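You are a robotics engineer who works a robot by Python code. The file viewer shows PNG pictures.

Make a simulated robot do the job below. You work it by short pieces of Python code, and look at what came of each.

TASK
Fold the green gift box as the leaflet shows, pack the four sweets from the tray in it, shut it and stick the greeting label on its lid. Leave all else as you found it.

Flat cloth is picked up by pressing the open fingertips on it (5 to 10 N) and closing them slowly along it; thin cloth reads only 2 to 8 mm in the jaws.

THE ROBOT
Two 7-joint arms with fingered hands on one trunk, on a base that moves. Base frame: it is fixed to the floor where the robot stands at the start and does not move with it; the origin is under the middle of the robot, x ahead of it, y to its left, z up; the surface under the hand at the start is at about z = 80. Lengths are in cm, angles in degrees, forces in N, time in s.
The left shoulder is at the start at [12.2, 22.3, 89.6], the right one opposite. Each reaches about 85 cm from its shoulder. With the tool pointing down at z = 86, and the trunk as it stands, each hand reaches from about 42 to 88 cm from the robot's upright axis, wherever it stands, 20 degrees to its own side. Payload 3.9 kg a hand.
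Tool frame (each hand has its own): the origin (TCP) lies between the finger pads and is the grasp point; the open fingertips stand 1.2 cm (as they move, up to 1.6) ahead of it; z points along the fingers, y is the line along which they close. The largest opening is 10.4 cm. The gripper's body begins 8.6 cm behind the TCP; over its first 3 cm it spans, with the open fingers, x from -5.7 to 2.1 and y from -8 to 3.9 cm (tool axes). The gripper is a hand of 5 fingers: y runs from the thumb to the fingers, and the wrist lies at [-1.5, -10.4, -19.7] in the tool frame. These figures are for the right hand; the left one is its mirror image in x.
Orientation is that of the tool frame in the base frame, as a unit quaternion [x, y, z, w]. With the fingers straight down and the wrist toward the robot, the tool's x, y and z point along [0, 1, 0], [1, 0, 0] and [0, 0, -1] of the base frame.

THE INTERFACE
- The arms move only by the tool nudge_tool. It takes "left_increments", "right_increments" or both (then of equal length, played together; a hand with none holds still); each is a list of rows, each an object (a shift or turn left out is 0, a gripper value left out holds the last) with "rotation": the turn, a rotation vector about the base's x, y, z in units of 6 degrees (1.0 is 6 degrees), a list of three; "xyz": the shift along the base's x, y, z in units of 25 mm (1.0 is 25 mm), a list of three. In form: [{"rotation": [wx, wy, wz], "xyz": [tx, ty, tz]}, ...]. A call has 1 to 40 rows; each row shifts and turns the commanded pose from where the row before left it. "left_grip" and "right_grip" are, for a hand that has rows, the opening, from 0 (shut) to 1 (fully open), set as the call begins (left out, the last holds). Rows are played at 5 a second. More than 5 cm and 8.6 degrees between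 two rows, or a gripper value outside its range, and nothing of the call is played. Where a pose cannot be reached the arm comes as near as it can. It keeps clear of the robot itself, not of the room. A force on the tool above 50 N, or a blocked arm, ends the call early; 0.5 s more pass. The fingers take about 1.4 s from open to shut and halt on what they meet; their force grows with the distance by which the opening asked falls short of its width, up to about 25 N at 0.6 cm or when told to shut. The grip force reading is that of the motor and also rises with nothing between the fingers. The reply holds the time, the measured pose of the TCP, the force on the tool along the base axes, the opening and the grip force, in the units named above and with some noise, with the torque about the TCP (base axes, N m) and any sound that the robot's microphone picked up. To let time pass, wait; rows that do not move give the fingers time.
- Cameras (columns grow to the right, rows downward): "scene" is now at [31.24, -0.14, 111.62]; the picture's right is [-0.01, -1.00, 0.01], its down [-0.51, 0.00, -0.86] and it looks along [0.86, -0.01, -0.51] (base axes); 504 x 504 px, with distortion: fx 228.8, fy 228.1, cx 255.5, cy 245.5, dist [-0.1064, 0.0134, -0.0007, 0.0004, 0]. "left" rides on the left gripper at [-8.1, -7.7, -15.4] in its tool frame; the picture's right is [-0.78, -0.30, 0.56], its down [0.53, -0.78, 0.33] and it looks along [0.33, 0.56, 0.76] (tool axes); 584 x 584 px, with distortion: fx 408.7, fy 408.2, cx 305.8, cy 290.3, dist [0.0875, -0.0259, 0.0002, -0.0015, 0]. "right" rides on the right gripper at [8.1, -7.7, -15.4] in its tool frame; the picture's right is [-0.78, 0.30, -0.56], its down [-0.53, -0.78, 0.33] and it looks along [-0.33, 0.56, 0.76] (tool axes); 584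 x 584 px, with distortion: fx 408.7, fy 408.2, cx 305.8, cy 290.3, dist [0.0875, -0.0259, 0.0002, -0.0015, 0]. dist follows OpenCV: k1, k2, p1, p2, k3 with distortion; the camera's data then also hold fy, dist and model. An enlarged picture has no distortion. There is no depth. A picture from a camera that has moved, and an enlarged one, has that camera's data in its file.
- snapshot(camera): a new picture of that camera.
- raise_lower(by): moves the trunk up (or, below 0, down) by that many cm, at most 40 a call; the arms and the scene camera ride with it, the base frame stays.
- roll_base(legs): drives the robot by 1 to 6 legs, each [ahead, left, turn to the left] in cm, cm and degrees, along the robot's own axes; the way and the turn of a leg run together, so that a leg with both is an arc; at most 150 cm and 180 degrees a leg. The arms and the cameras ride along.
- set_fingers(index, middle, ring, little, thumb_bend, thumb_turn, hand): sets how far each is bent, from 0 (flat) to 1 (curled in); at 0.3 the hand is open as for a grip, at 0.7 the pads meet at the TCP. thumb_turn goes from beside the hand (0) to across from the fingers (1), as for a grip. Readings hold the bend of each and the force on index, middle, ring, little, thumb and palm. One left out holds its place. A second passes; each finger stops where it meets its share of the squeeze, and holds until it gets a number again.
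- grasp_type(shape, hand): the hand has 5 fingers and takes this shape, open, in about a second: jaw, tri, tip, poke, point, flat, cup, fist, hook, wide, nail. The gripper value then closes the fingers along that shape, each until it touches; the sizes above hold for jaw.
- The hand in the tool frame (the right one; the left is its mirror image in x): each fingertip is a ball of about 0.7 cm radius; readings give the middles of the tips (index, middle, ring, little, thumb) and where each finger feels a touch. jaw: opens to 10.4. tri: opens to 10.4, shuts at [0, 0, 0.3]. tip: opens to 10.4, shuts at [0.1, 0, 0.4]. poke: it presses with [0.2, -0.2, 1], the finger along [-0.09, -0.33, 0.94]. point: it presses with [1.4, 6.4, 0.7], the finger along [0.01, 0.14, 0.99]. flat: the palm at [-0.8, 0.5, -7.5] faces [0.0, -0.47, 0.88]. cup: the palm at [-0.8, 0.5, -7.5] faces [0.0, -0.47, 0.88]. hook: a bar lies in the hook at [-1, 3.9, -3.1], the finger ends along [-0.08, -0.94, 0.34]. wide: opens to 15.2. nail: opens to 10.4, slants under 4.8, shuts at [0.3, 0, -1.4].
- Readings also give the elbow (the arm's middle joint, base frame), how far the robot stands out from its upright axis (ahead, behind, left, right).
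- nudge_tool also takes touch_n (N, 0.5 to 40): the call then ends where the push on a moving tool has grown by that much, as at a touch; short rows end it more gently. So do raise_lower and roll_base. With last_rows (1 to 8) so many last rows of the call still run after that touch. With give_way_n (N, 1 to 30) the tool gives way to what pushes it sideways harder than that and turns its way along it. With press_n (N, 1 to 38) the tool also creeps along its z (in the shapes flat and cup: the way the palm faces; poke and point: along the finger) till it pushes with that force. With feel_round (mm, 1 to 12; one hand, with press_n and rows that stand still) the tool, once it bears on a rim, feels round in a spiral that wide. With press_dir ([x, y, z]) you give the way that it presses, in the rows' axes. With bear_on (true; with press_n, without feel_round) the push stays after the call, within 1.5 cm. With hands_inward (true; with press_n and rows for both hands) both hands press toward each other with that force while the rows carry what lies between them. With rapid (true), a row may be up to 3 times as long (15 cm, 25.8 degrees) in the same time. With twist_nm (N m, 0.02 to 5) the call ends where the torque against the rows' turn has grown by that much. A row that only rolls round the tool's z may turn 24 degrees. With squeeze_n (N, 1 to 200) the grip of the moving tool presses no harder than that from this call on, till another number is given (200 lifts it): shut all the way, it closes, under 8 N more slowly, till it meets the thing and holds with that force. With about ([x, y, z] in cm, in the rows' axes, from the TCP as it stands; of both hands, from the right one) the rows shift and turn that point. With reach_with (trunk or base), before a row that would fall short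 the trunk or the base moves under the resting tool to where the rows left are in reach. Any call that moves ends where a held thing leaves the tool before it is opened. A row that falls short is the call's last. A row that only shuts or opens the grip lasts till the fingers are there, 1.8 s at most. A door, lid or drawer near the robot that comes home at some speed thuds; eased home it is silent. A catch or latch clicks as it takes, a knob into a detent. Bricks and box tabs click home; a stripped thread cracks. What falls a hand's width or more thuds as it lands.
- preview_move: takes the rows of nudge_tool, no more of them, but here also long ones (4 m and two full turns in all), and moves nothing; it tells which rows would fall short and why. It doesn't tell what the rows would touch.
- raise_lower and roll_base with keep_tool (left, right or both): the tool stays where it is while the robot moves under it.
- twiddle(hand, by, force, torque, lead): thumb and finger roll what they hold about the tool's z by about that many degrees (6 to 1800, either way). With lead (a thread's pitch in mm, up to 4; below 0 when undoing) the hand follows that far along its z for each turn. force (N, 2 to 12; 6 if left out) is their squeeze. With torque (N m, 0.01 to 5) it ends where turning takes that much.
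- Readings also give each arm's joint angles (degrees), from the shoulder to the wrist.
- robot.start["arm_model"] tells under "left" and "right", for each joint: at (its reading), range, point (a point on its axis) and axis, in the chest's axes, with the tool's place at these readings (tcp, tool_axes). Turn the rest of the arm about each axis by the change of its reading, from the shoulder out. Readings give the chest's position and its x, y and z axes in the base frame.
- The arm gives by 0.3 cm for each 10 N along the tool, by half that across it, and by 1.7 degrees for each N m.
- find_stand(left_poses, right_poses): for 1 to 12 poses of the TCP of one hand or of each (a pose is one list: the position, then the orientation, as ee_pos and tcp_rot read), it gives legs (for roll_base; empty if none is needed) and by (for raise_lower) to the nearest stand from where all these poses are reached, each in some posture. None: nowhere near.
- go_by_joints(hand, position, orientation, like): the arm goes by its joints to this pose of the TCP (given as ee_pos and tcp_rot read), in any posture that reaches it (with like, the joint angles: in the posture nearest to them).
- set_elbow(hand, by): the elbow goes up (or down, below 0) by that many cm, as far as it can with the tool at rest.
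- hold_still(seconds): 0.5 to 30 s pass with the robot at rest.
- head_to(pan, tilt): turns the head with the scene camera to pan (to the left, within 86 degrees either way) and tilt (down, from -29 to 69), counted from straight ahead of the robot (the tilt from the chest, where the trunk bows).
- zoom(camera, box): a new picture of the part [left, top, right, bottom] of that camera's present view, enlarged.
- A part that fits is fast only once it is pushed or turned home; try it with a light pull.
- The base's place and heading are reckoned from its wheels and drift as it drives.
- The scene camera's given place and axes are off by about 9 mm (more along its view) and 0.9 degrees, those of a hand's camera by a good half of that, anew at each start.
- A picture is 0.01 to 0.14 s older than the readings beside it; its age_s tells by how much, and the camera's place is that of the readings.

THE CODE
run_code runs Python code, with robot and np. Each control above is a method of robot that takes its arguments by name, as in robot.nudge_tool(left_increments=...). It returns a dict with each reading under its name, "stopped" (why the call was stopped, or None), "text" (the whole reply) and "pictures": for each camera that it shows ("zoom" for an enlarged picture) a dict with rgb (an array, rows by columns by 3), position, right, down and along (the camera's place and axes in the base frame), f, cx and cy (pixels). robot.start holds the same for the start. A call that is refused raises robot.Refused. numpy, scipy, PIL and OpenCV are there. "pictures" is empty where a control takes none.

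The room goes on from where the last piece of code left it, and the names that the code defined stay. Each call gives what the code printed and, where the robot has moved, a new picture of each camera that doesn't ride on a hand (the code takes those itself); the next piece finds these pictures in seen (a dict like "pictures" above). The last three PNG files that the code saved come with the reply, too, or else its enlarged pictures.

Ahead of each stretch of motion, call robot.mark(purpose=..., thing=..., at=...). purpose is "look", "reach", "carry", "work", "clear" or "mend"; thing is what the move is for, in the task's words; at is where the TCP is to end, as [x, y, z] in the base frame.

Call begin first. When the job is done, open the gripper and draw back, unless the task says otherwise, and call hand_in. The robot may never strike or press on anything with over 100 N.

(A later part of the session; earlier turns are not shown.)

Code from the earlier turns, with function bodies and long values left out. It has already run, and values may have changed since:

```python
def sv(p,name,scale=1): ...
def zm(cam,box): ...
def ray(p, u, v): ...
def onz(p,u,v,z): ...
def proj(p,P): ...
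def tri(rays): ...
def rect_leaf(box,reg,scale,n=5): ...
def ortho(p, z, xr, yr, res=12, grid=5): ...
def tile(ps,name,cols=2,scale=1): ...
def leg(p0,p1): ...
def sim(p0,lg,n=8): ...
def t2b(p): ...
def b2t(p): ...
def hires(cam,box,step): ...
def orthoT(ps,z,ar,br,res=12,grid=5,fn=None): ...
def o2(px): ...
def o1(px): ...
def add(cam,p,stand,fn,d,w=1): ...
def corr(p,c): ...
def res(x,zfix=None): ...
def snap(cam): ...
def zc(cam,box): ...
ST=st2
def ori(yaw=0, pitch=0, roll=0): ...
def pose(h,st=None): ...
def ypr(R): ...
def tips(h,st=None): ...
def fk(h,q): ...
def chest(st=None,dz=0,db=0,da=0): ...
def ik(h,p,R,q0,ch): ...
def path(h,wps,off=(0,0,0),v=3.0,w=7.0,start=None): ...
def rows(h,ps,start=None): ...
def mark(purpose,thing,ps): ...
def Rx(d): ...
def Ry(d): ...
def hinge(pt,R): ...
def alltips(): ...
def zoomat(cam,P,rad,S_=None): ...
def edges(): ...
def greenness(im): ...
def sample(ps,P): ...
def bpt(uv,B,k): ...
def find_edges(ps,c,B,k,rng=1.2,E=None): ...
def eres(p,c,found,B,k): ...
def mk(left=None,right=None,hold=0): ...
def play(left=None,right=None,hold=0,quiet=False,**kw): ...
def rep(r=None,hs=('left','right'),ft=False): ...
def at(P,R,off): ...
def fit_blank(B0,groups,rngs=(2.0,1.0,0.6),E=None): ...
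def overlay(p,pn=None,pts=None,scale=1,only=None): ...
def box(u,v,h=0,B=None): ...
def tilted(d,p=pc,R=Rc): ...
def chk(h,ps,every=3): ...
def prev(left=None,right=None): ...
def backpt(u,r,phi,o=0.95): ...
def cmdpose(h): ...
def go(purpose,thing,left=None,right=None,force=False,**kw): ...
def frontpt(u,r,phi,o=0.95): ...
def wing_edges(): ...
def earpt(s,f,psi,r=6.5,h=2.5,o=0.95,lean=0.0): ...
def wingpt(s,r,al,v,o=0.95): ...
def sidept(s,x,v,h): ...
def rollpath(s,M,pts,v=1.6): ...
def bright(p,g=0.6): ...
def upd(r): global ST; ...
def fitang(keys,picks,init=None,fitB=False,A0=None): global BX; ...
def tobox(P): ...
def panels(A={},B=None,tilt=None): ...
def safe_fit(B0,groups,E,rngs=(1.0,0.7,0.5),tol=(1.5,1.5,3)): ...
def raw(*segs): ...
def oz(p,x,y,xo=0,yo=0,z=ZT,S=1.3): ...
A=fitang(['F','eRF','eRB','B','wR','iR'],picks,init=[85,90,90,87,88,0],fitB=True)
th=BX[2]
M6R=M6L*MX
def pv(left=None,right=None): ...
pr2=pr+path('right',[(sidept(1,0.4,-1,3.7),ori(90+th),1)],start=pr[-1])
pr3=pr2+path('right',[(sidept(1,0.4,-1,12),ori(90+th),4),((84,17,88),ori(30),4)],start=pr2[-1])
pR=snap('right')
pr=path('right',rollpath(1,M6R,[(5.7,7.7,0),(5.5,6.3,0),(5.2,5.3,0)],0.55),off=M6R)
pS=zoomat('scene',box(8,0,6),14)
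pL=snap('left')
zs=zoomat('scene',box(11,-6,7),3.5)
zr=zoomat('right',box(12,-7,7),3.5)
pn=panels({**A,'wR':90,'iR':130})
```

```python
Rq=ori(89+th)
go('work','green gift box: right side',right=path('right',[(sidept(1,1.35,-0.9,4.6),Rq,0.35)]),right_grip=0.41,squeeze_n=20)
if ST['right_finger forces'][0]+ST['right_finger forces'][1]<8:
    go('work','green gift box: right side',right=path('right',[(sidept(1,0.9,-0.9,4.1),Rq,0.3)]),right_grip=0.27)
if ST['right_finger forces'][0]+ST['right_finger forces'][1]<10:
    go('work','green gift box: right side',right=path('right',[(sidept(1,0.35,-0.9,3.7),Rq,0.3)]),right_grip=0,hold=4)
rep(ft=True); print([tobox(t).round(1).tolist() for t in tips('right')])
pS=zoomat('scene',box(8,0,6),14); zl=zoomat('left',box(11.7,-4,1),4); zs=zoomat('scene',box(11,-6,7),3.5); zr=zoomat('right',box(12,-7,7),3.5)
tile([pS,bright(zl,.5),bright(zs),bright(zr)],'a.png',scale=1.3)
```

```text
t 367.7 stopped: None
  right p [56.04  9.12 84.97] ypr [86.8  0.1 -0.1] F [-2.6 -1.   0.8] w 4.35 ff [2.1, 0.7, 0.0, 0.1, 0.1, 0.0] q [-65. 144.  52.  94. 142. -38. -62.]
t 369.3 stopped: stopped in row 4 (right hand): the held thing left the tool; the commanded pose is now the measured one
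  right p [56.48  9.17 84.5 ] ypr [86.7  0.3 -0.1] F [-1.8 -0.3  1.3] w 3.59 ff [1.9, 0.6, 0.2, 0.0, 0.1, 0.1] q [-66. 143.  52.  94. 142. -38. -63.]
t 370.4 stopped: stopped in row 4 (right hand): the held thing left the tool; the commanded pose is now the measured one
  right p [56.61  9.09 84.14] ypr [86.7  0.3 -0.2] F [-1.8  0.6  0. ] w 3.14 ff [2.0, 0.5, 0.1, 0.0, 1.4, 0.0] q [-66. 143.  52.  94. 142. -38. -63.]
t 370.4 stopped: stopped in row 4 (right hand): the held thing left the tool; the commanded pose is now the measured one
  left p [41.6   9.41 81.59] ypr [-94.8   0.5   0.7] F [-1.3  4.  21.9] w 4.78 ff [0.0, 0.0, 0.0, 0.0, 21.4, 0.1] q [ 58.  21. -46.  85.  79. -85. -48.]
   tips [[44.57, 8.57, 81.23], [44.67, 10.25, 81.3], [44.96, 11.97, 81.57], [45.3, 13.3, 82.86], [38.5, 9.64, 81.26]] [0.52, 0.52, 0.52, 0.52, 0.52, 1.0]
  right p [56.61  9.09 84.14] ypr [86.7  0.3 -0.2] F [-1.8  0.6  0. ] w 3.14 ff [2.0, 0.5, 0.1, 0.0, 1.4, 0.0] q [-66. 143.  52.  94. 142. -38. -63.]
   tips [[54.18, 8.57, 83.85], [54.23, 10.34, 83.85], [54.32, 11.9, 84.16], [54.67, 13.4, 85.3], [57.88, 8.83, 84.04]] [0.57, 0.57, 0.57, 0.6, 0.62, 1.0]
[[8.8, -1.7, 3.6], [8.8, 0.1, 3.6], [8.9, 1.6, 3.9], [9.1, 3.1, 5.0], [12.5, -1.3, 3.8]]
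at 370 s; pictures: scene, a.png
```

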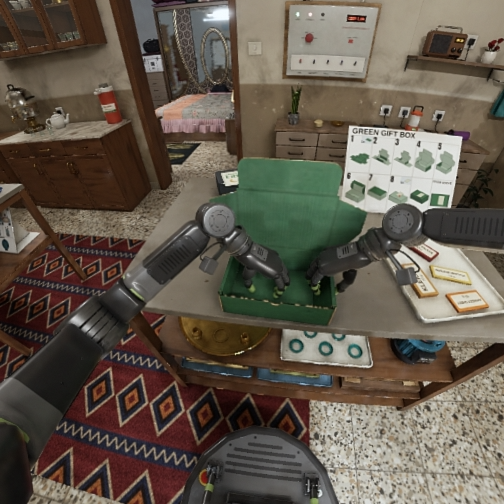

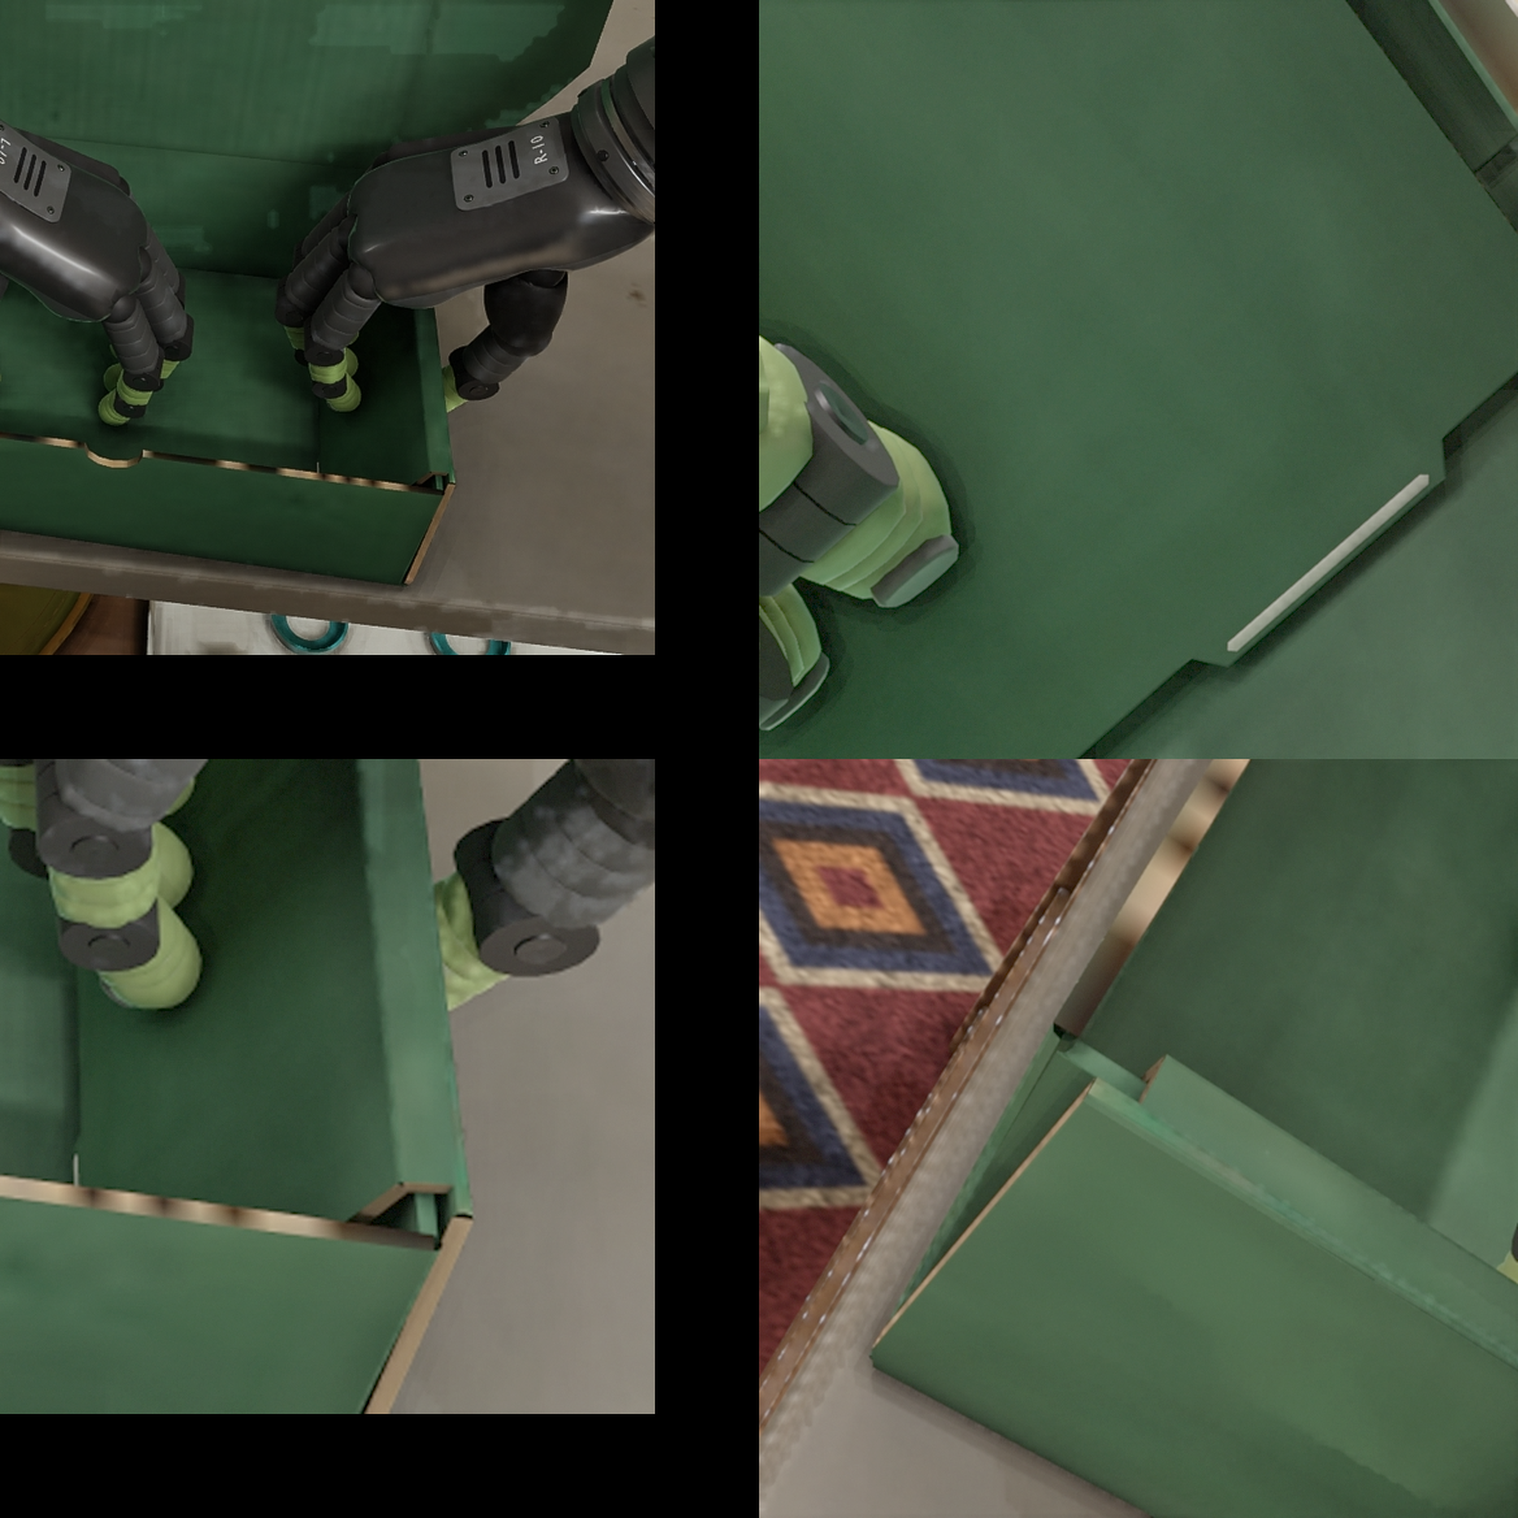

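```python
for i in range(4):
    r=go('work','green gift box: right side',right=path('right',[(sidept(1,0.4,-0.9,3.6),Rq,0.25)]),right_grip=0,hold=4)
    if not r['stopped']: break
rep(ft=True); print([tobox(t).round(1).tolist() for t in tips('right')])
pS=zoomat('scene',box(8,0,6),14); zl=zoomat('left',box(11.7,-4,1),4); zs=zoomat('scene',box(11,-6,7),3.5); zr=zoomat('right',box(12,-7,7),3.5)
tile([pS,bright(zl,.5),bright(zs),bright(zr)],'a.png',scale=1.3)
```

```text
t 372.1 stopped: None
  right p [56.87  9.04 84.09] ypr [86.9  0.5 -0.1] F [-3.9 -0.9  5.7] w 2.55 ff [11.0, 6.1, 2.1, 0.1, 13.9, 0.1] q [-67. 142.  52.  93. 142. -39. -64.]
t 372.1 stopped: None
  left p [41.6   9.38 81.59] ypr [-94.8   0.6   0.8] F [ 1.3  3.2 20.7] w 4.81 ff [0.0, 0.1, 0.0, 0.0, 20.7, 0.0] q [ 58.  21. -46.  85.  79. -85. -49.]
   tips [[44.57, 8.54, 81.23], [44.66, 10.22, 81.31], [44.96, 11.94, 81.58], [45.3, 13.26, 82.88], [38.5, 9.61, 81.26]] [0.52, 0.52, 0.52, 0.52, 0.52, 1.0]
  right p [56.87  9.04 84.09] ypr [86.9  0.5 -0.1] F [-3.9 -0.9  5.7] w 2.55 ff [11.0, 6.1, 2.1, 0.1, 13.9, 0.1] q [-67. 142.  52.  93. 142. -39. -64.]
   tips [[54.8, 8.54, 83.7], [54.71, 10.3, 83.85], [54.82, 11.84, 84.12], [55.15, 13.41, 85.36], [57.84, 8.88, 83.97]] [0.59, 0.59, 0.59, 0.62, 0.62, 1.0]
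[[9.5, -1.7, 3.4], [9.3, 0.0, 3.6], [9.4, 1.6, 3.9], [9.6, 3.2, 5.1], [12.5, -1.2, 3.7]]
at 372 s; pictures: scene, a.png
```

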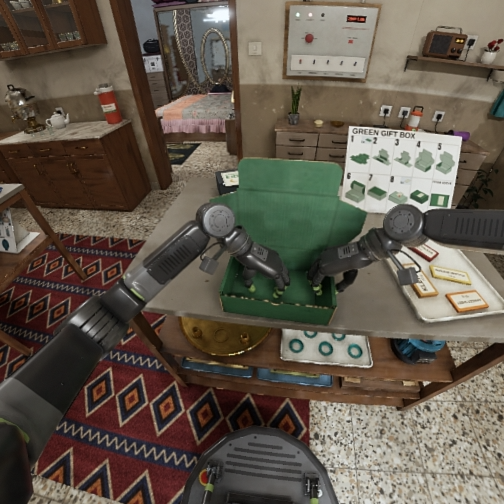

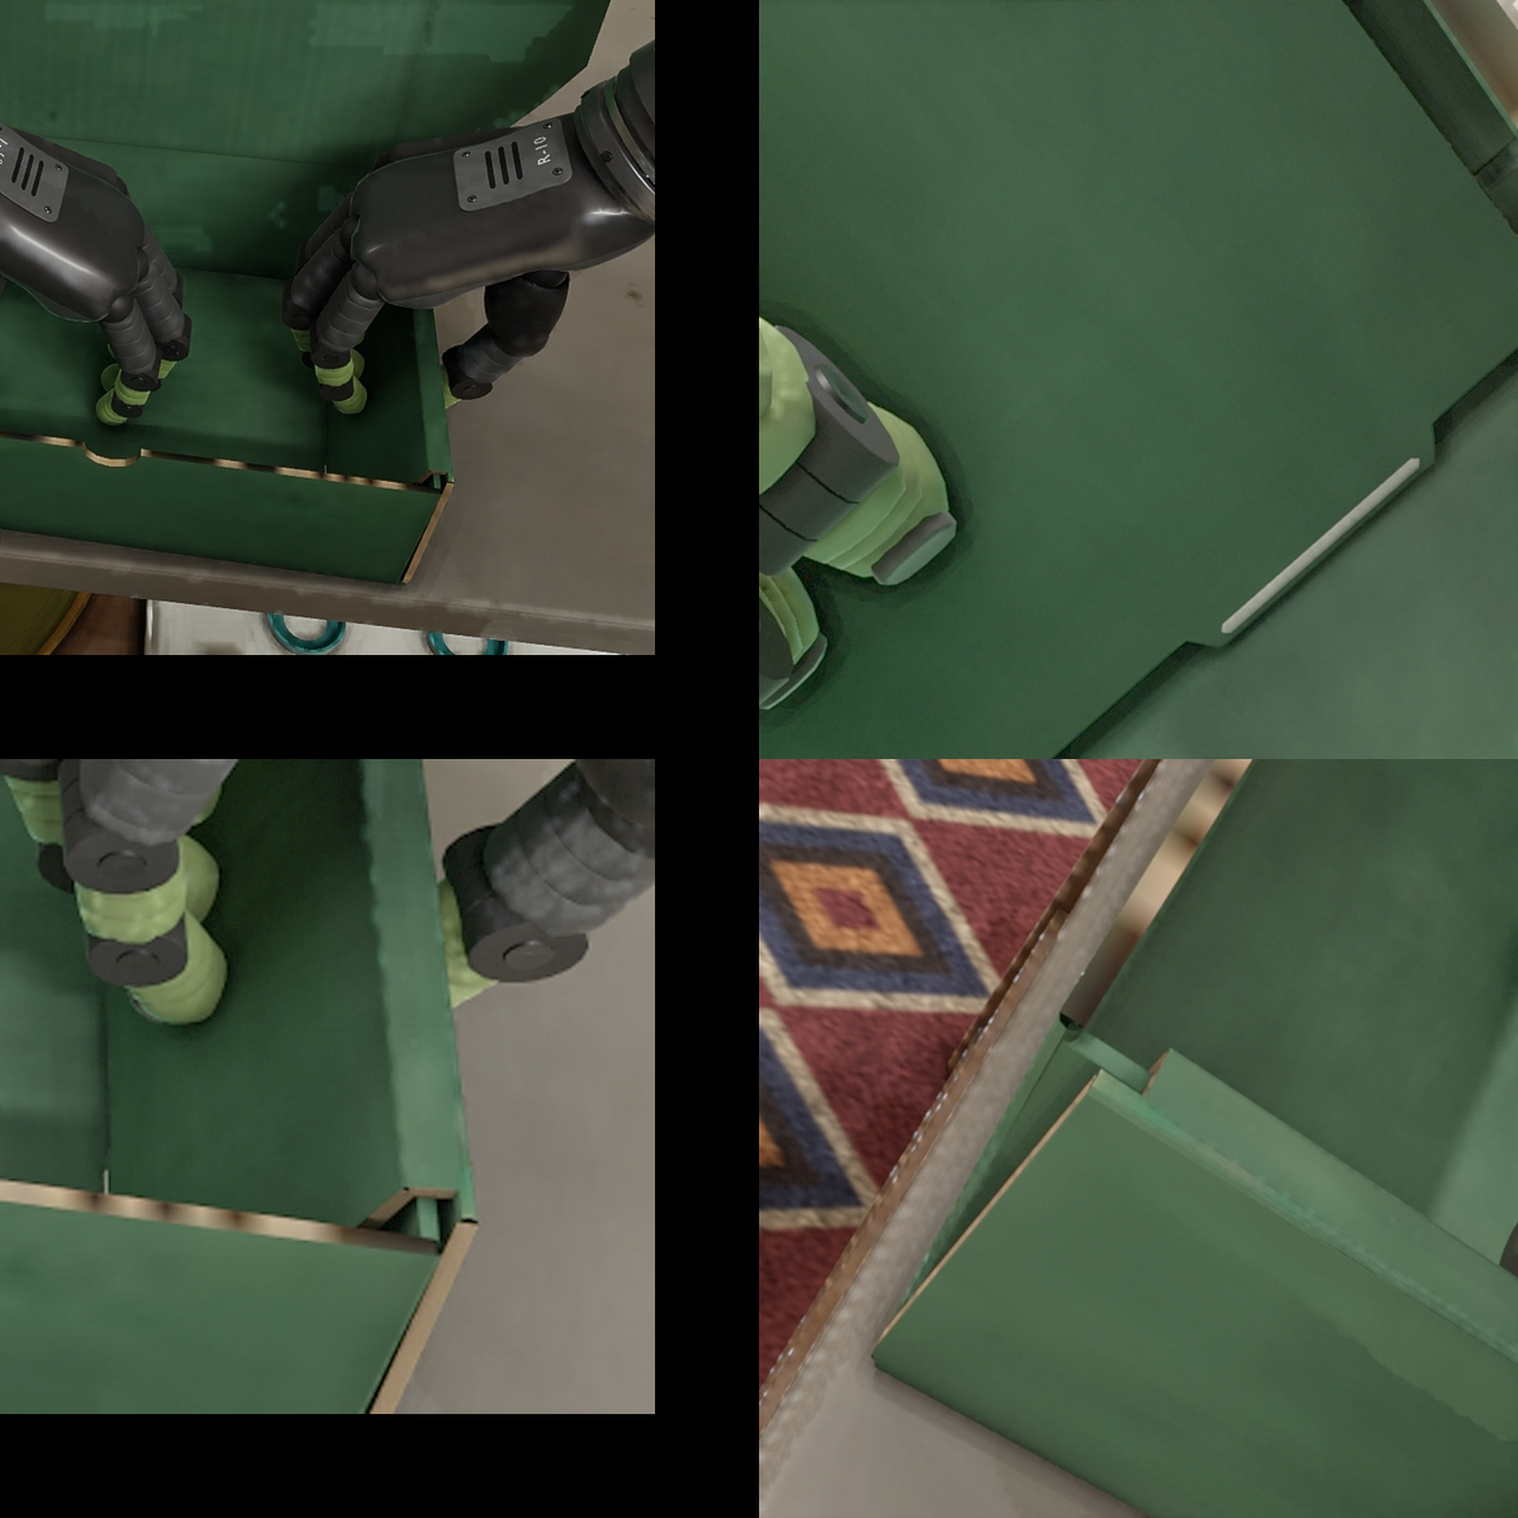

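```python
p,R=pose('right'); TH=np.array(ST['right_fingertips'][4]); tp=tips('right')[4]
pr=path('right',[(tp+[0.25,0,0.25],ori(89+th,9),0.3)],off=TH,w=2.0)
r=go('work','green gift box: right side',right=pr,right_grip=0,squeeze_n=200,hold=3)
rep(ft=True); print([tobox(t).round(1).tolist() for t in tips('right')])
pS=zoomat('scene',box(8,0,6),14); zl=zoomat('left',box(11.7,-4,1),4); zs=zoomat('scene',box(11,-6,7),3.5); zr=zoomat('right',box(12,-7,7),3.5)
tile([pS,bright(zl,.5),bright(zs),bright(zr)],'a.png',scale=1.3)
```

```text
t 373.8 stopped: None
  right p [57.09  9.   84.53] ypr [86.8  8.3 -0.1] F [-2.5 -1.  -5.2] w 2.01 ff [10.1, 4.9, 1.1, 3.1, 18.4, 0.1] q [-69. 138.  53.  94. 151. -38. -74.]
t 373.8 stopped: None
  left p [41.51  9.4  81.56] ypr [-94.6   1.1   0.8] F [ 1.5  3.2 20.1] w 4.76 ff [3.6, 0.0, 0.0, 0.0, 16.7, 0.0] q [ 58.  21. -46.  86.  79. -85. -48.]
   tips [[44.58, 8.54, 81.23], [44.59, 10.32, 81.34], [44.86, 11.97, 81.58], [45.18, 13.3, 82.87], [38.44, 9.57, 81.18]] [0.52, 0.52, 0.52, 0.52, 0.52, 1.0]
  right p [57.09  9.   84.53] ypr [86.8  8.3 -0.1] F [-2.5 -1.  -5.2] w 2.01 ff [10.1, 4.9, 1.1, 3.1, 18.4, 0.1] q [-69. 138.  53.  94. 151. -38. -74.]
   tips [[55.07, 8.48, 84.53], [55.22, 10.18, 84.49], [55.28, 11.89, 84.9], [55.69, 13.42, 86.05], [57.94, 8.84, 84.31]] [0.62, 0.61, 0.61, 0.63, 0.65, 1.0]
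[[9.7, -1.8, 4.3], [9.8, -0.1, 4.2], [9.8, 1.7, 4.7], [10.2, 3.2, 5.8], [12.6, -1.3, 4.1]]
at 374 s; pictures: scene, a.png
```

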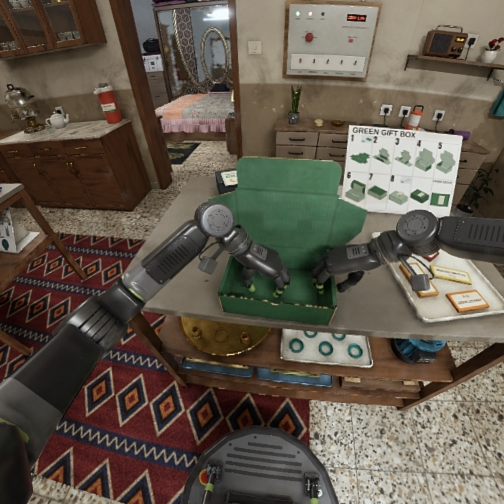

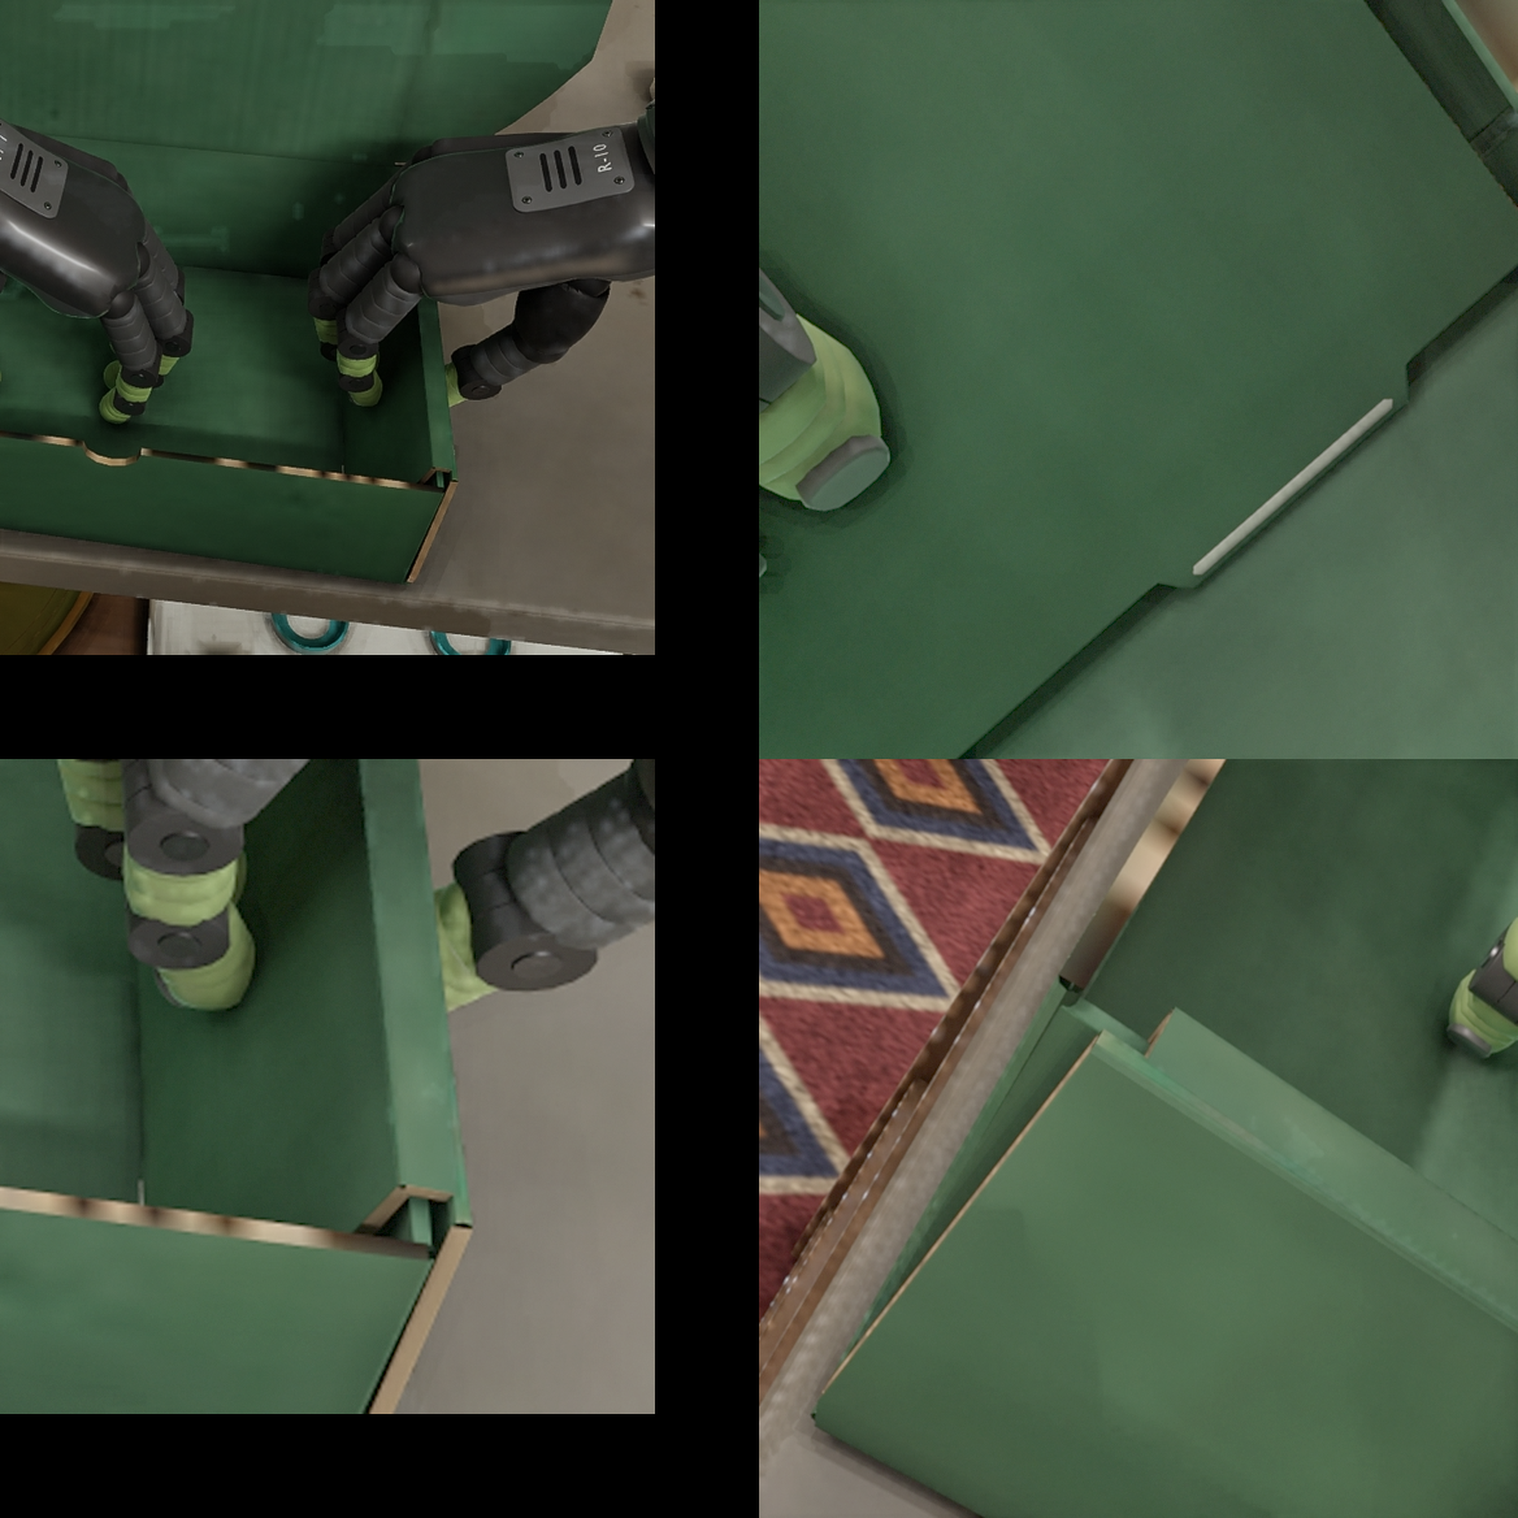

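```python
p,R=pose('right')
pr=[(p,R)]+path('right',[(sidept(1,1.4,-0.9,3.6),ori(89+th,2),0.5),(sidept(1,1.45,-0.9,1.85),ori(89+th,-2),0.5)])
r=go('work','green gift box: right side',right=pr,right_grip=0.35); print([tobox(t).round(1).tolist() for t in tips('right')])
zl=zoomat('left',box(10.5,-2,1),5); sv(bright(zl,.5),'a.png')
```

```text
t 378.6 stopped: None
  right p [56.07  9.27 82.06] ypr [86.4 -1.4 -0.1] F [-0.2 -0.4 -0.1] w 3.79 ff [0.0, 0.1, 0.1, 0.1, 0.0, 0.0] q [-66. 146.  49.  93. 142. -35. -63.]
[[8.2, -1.5, 1.3], [8.2, 0.2, 1.5], [8.2, 2.0, 1.8], [8.0, 3.3, 2.9], [13.3, -0.9, 1.6]]
at 379 s; pictures: scene, a.png
```

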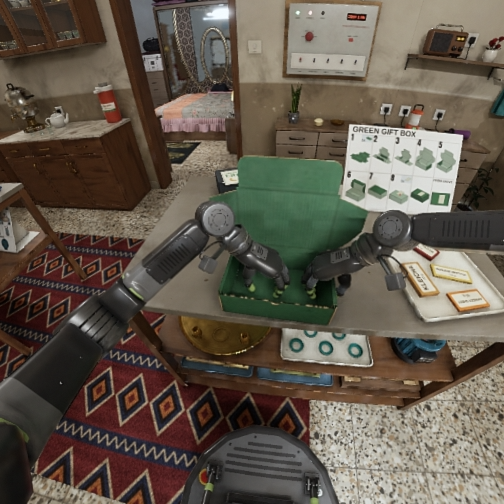

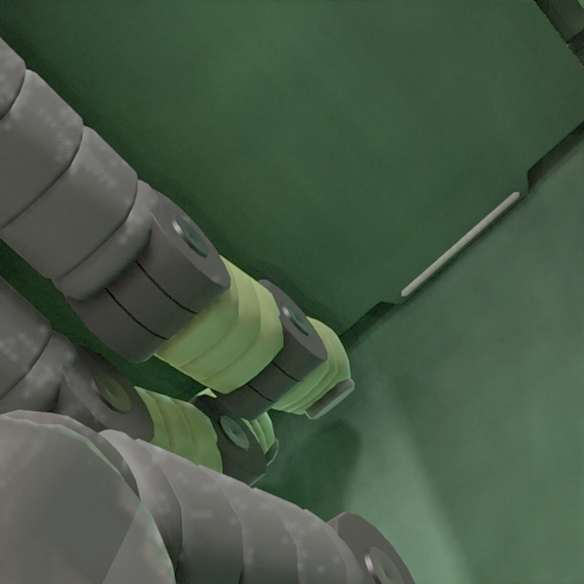

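```python
pr=path('right',[(sidept(1,1.05,-0.9,1.85),ori(89+th,-1),0.2),(sidept(1,0.4,-0.9,2.05),ori(89+th,7),0.15)])
for i in range(3):
    r=go('work','green gift box: right side',right=pr if i==0 else path('right',[(sidept(1,0.4,-0.9,2.05),ori(89+th,7),0.15)]),right_grip=0,hold=4)
    if not r['stopped']: break
rep(ft=True); print([tobox(t).round(1).tolist() for t in tips('right')])
pS=zoomat('scene',box(8,0,6),14); zl=zoomat('left',box(11.7,-4,1),4); zs=zoomat('scene',box(11,-6,7),3.5); zr=zoomat('right',box(12,-7,7),3.5)
tile([pS,bright(zl,.5),bright(zs),bright(zr)],'a.png',scale=1.3)
```

```text
t 381.1 stopped: None
  right p [57.2  10.11 83.78] ypr [87.   6.7 -1.6] F [-2.3 -1.  -3.8] w 1.8 ff [9.2, 4.1, 2.3, 3.0, 16.5, 0.0] q [-69. 141.  51.  91. 153. -37. -78.]
t 381.1 stopped: None
  left p [41.54  9.4  81.47] ypr [-94.8   0.6   0.7] F [ 0.1  2.2 20.6] w 4.8 ff [0.3, 0.0, 0.1, 0.1, 20.1, 0.1] q [ 57.  21. -46.  85.  79. -85. -49.]
   tips [[44.57, 8.54, 81.07], [44.62, 10.31, 81.23], [44.9, 11.96, 81.46], [45.24, 13.29, 82.75], [38.52, 9.7, 81.07]] [0.52, 0.52, 0.52, 0.52, 0.52, 1.0]
  right p [57.2  10.11 83.78] ypr [87.   6.7 -1.6] F [-2.3 -1.  -3.8] w 1.8 ff [9.2, 4.1, 2.3, 3.0, 16.5, 0.0] q [-69. 141.  51.  91. 153. -37. -78.]
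   tips [[55.6, 9.75, 83.64], [55.54, 11.42, 83.66], [55.63, 12.88, 84.1], [55.97, 14.32, 85.36], [58.02, 10.03, 83.65]] [0.65, 0.64, 0.63, 0.65, 0.66, 1.0]
[[10.2, -0.5, 3.4], [10.1, 1.2, 3.4], [10.1, 2.7, 3.9], [10.4, 4.1, 5.1], [12.6, -0.1, 3.4]]
at 381 s; pictures: scene, a.png
```

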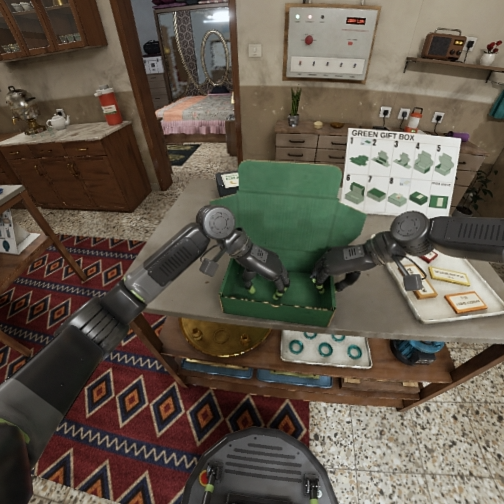

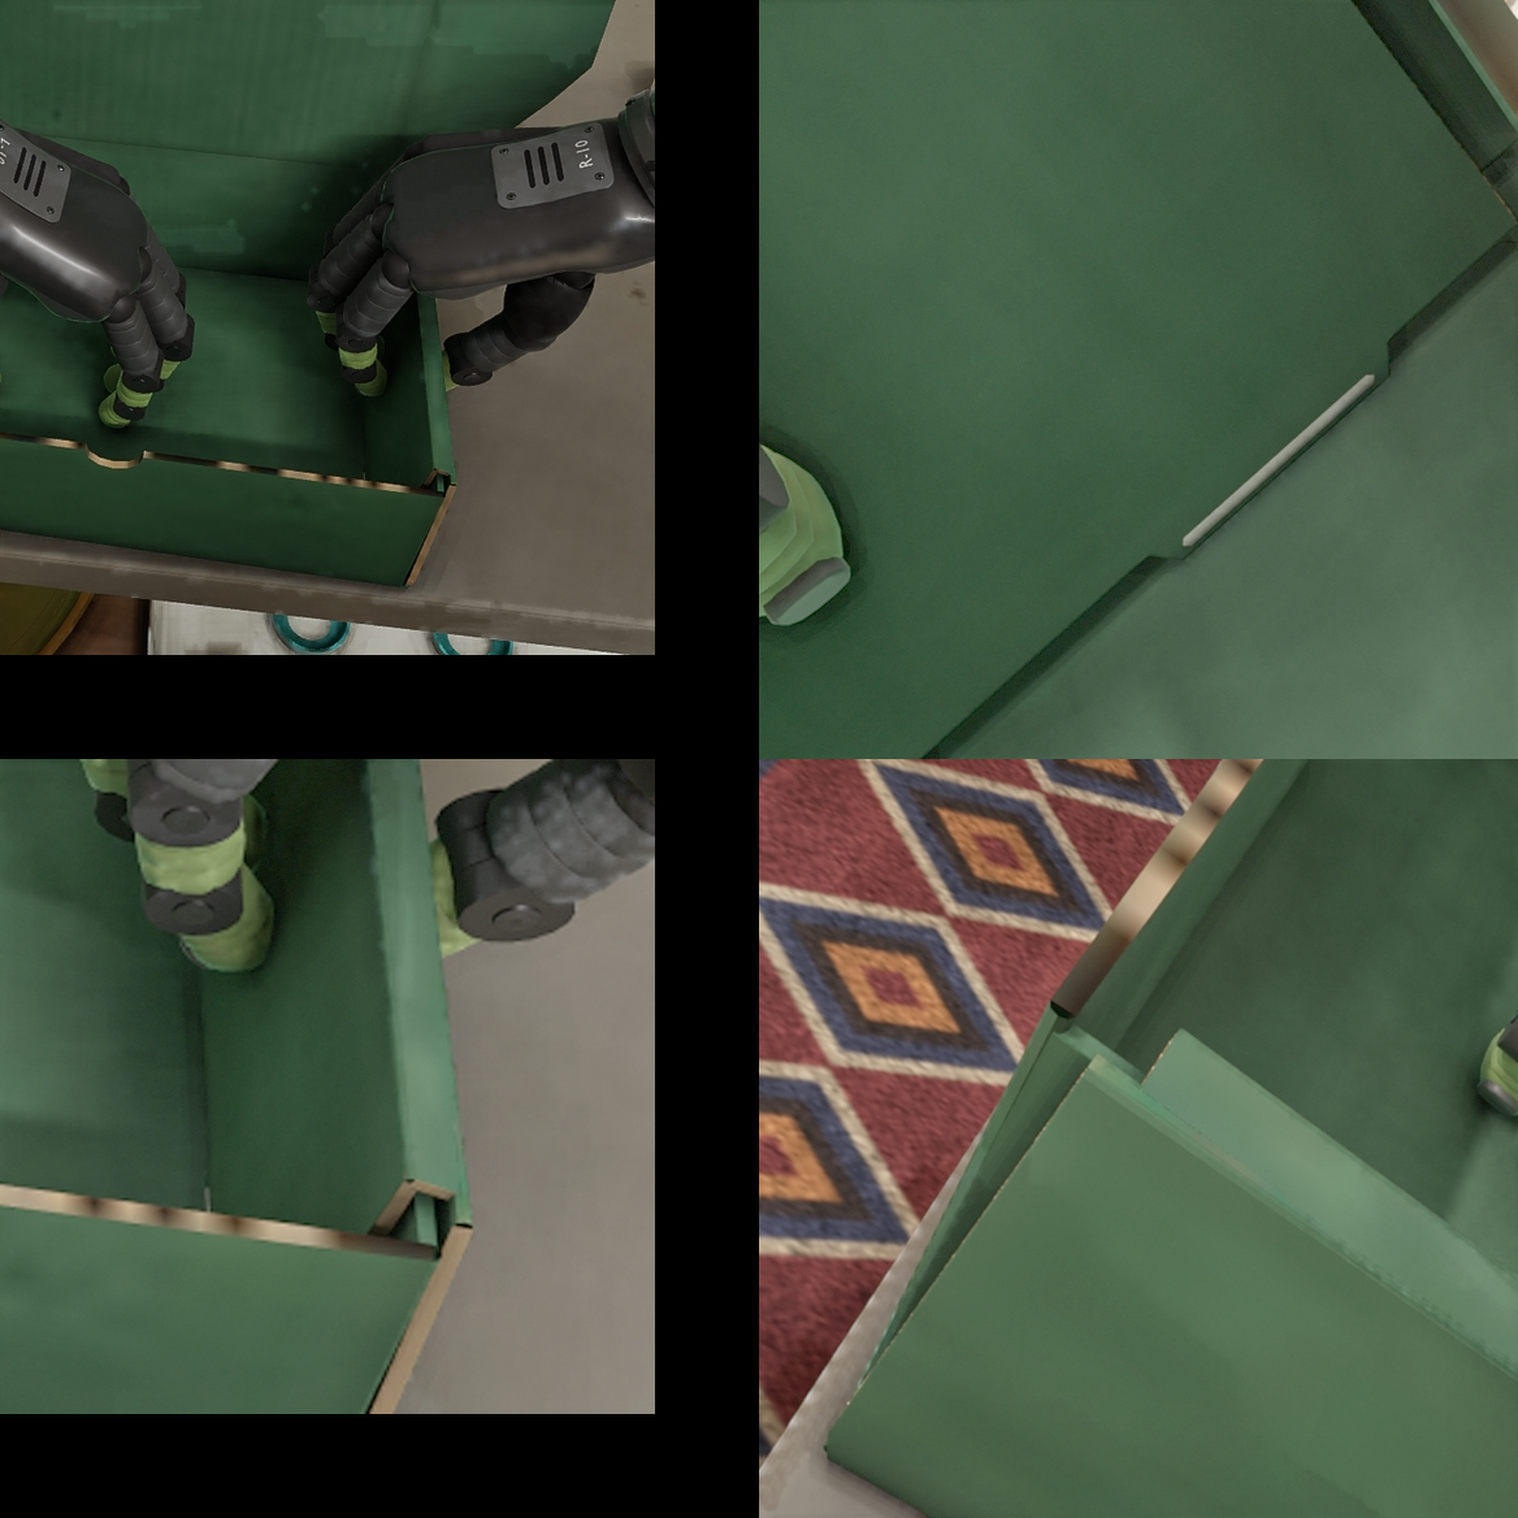

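```python
print(cmdpose('right')[0], ST['chest position'], ST['trunk travel left (down, up)'])
p,R=pose('right')
pr=[(p,R)]+path('right',[(sidept(1,1.0,-0.4,3.0),ori(89+th,0),0.5),(sidept(1,1.0,-0.6,1.95),ori(89+th,-2),0.5)])
pr2=pr+path('right',[(sidept(1,0.35,-0.6,2.0),ori(89+th,-2),0.15)],start=pr[-1]); chk('right',pr2,2); pv(None,pr2)
```

```text
[57.29  9.21 82.28] [69.78, -78.93, 110.53] [-21.5, 17.7]
   0 [-66. 142.  46.  91. 159. -36. -81.] 0.01 elb [ 87. -10. 117.] wr [ 70.  10. 102.]
   2 [-66. 146.  48.  91. 148. -37. -68.] 0.0 elb [ 85.  -9. 118.] wr [ 67.  11. 103.]
   4 [-66. 147.  47.  91. 147. -37. -67.] 0.01 elb [ 85.  -9. 118.] wr [ 67.  11. 103.]
   6 [-66. 147.  47.  91. 146. -36. -66.] 0.01 elb [ 84.  -9. 118.] wr [ 67.  10. 102.]
   8 [-66. 147.  47.  91. 146. -37. -67.] 0.01 elb [ 85.  -9. 118.] wr [ 67.  10. 102.]
   10 [-66. 146.  47.  91. 146. -37. -67.] 0.0 elb [ 85.  -9. 118.] wr [ 67.  10. 102.]
['every row is in reach']
at 381 s; pictures: scene
```

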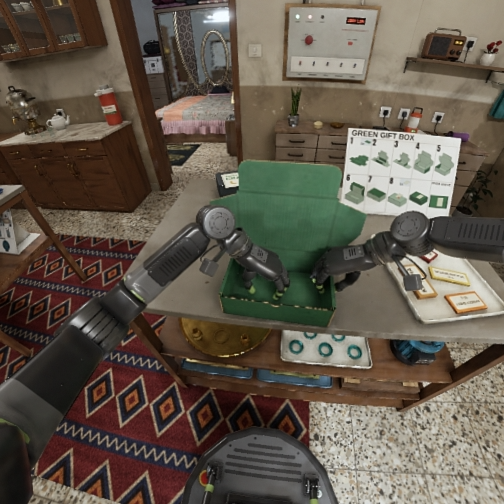

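```python
r=go('work','green gift box: right side',right=pr,right_grip=0.26); print([tobox(t).round(1).tolist() for t in tips('right')])
r=upd(robot.raise_lower(by=-4,keep_tool='both')); rep(r); print(r['chest position'],r['chest axes'])
```

```text
t 382.8 stopped: None
  right p [56.86  9.45 82.39] ypr [85.9 -1.7  1.9] F [2.5 0.4 0.3] w 2.46 ff [0.1, 0.0, 0.1, 0.0, 1.8, 0.0] q [-68. 146.  49.  90. 144. -38. -64.]
[[9.9, -1.3, 1.8], [9.7, 0.4, 1.8], [9.5, 2.0, 2.0], [9.5, 3.5, 3.1], [12.8, -0.8, 2.1]]
t 384.1 stopped: None
  left p [41.56  9.4  81.49] ypr [-94.8   0.5   0.8] F [ 0.9  1.  20.5] w 4.73 ff [0.1, 0.0, 0.0, 0.0, 20.1, 0.0] q [ 62.  22. -44.  91.  80. -89. -43.]
  right p [56.7   9.49 82.41] ypr [85.9 -1.7  1.6] F [3.1 1.6 0.1] w 2.27 ff [0.2, 0.1, 0.0, 0.1, 2.7, 0.0] q [-59. 143.  50.  96. 142. -40. -58.]
[70.18, -77.32, 106.44] [[0.2492, 0.9582, -0.1405], [-0.9678, 0.2518, 0.0012], [0.0365, 0.1356, 0.9901]]
at 384 s; pictures: scene
```

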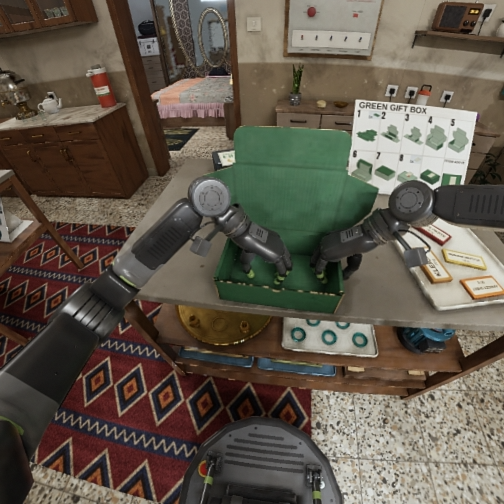

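```python
pr=path('right',[(sidept(1,0.35,-0.6,2.15),ori(89+th,3),0.12)])
for i in range(3):
    r=go('work','green gift box: right side',right=pr if i==0 else path('right',[(sidept(1,0.35,-0.6,2.15),ori(89+th,3),0.15)]),right_grip=0,hold=4)
    if not r['stopped']: break
rep(ft=True); print([tobox(t).round(1).tolist() for t in tips('right')])
pS=zoomat('scene',box(8,0,6),14); zl=zoomat('left',box(11.7,-4,1),4); zs=zoomat('scene',box(11,-6,7),3.5); zr=zoomat('right',box(12,-7,7),3.5)
tile([pS,bright(zl,.5),bright(zs),bright(zr)],'a.png',scale=1.3)
```

```text
t 386.2 stopped: None
  right p [57.26  9.5  82.32] ypr [87.5  2.8  0.5] F [-3.1 -0.9  0.2] w 0.98 ff [11.0, 6.3, 2.7, 2.2, 19.1, 0.0] q [-62. 139.  53.  96. 143. -40. -64.]
t 386.2 stopped: None
  left p [41.55  9.36 81.47] ypr [-94.8   0.7   0.6] F [ 0.5  2.3 21. ] w 4.8 ff [0.0, 0.0, 0.0, 0.0, 19.3, 0.1] q [ 62.  22. -44.  91.  80. -89. -43.]
   tips [[44.58, 8.5, 81.07], [44.63, 10.27, 81.23], [44.91, 11.92, 81.46], [45.24, 13.26, 82.75], [38.51, 9.59, 81.11]] [0.52, 0.52, 0.52, 0.52, 0.51, 1.0]
  right p [57.26  9.5  82.32] ypr [87.5  2.8  0.5] F [-3.1 -0.9  0.2] w 0.98 ff [11.0, 6.3, 2.7, 2.2, 19.1, 0.0] q [-62. 139.  53.  96. 143. -40. -64.]
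   tips [[56.18, 9.03, 82.04], [56.28, 10.75, 81.97], [56.17, 12.31, 82.39], [56.33, 13.81, 83.56], [57.98, 9.45, 82.14]] [0.68, 0.67, 0.67, 0.68, 0.67, 1.0]
[[10.8, -1.2, 1.8], [10.9, 0.6, 1.7], [10.7, 2.1, 2.1], [10.8, 3.6, 3.3], [12.6, -0.7, 1.9]]
at 386 s; pictures: scene, a.png
```

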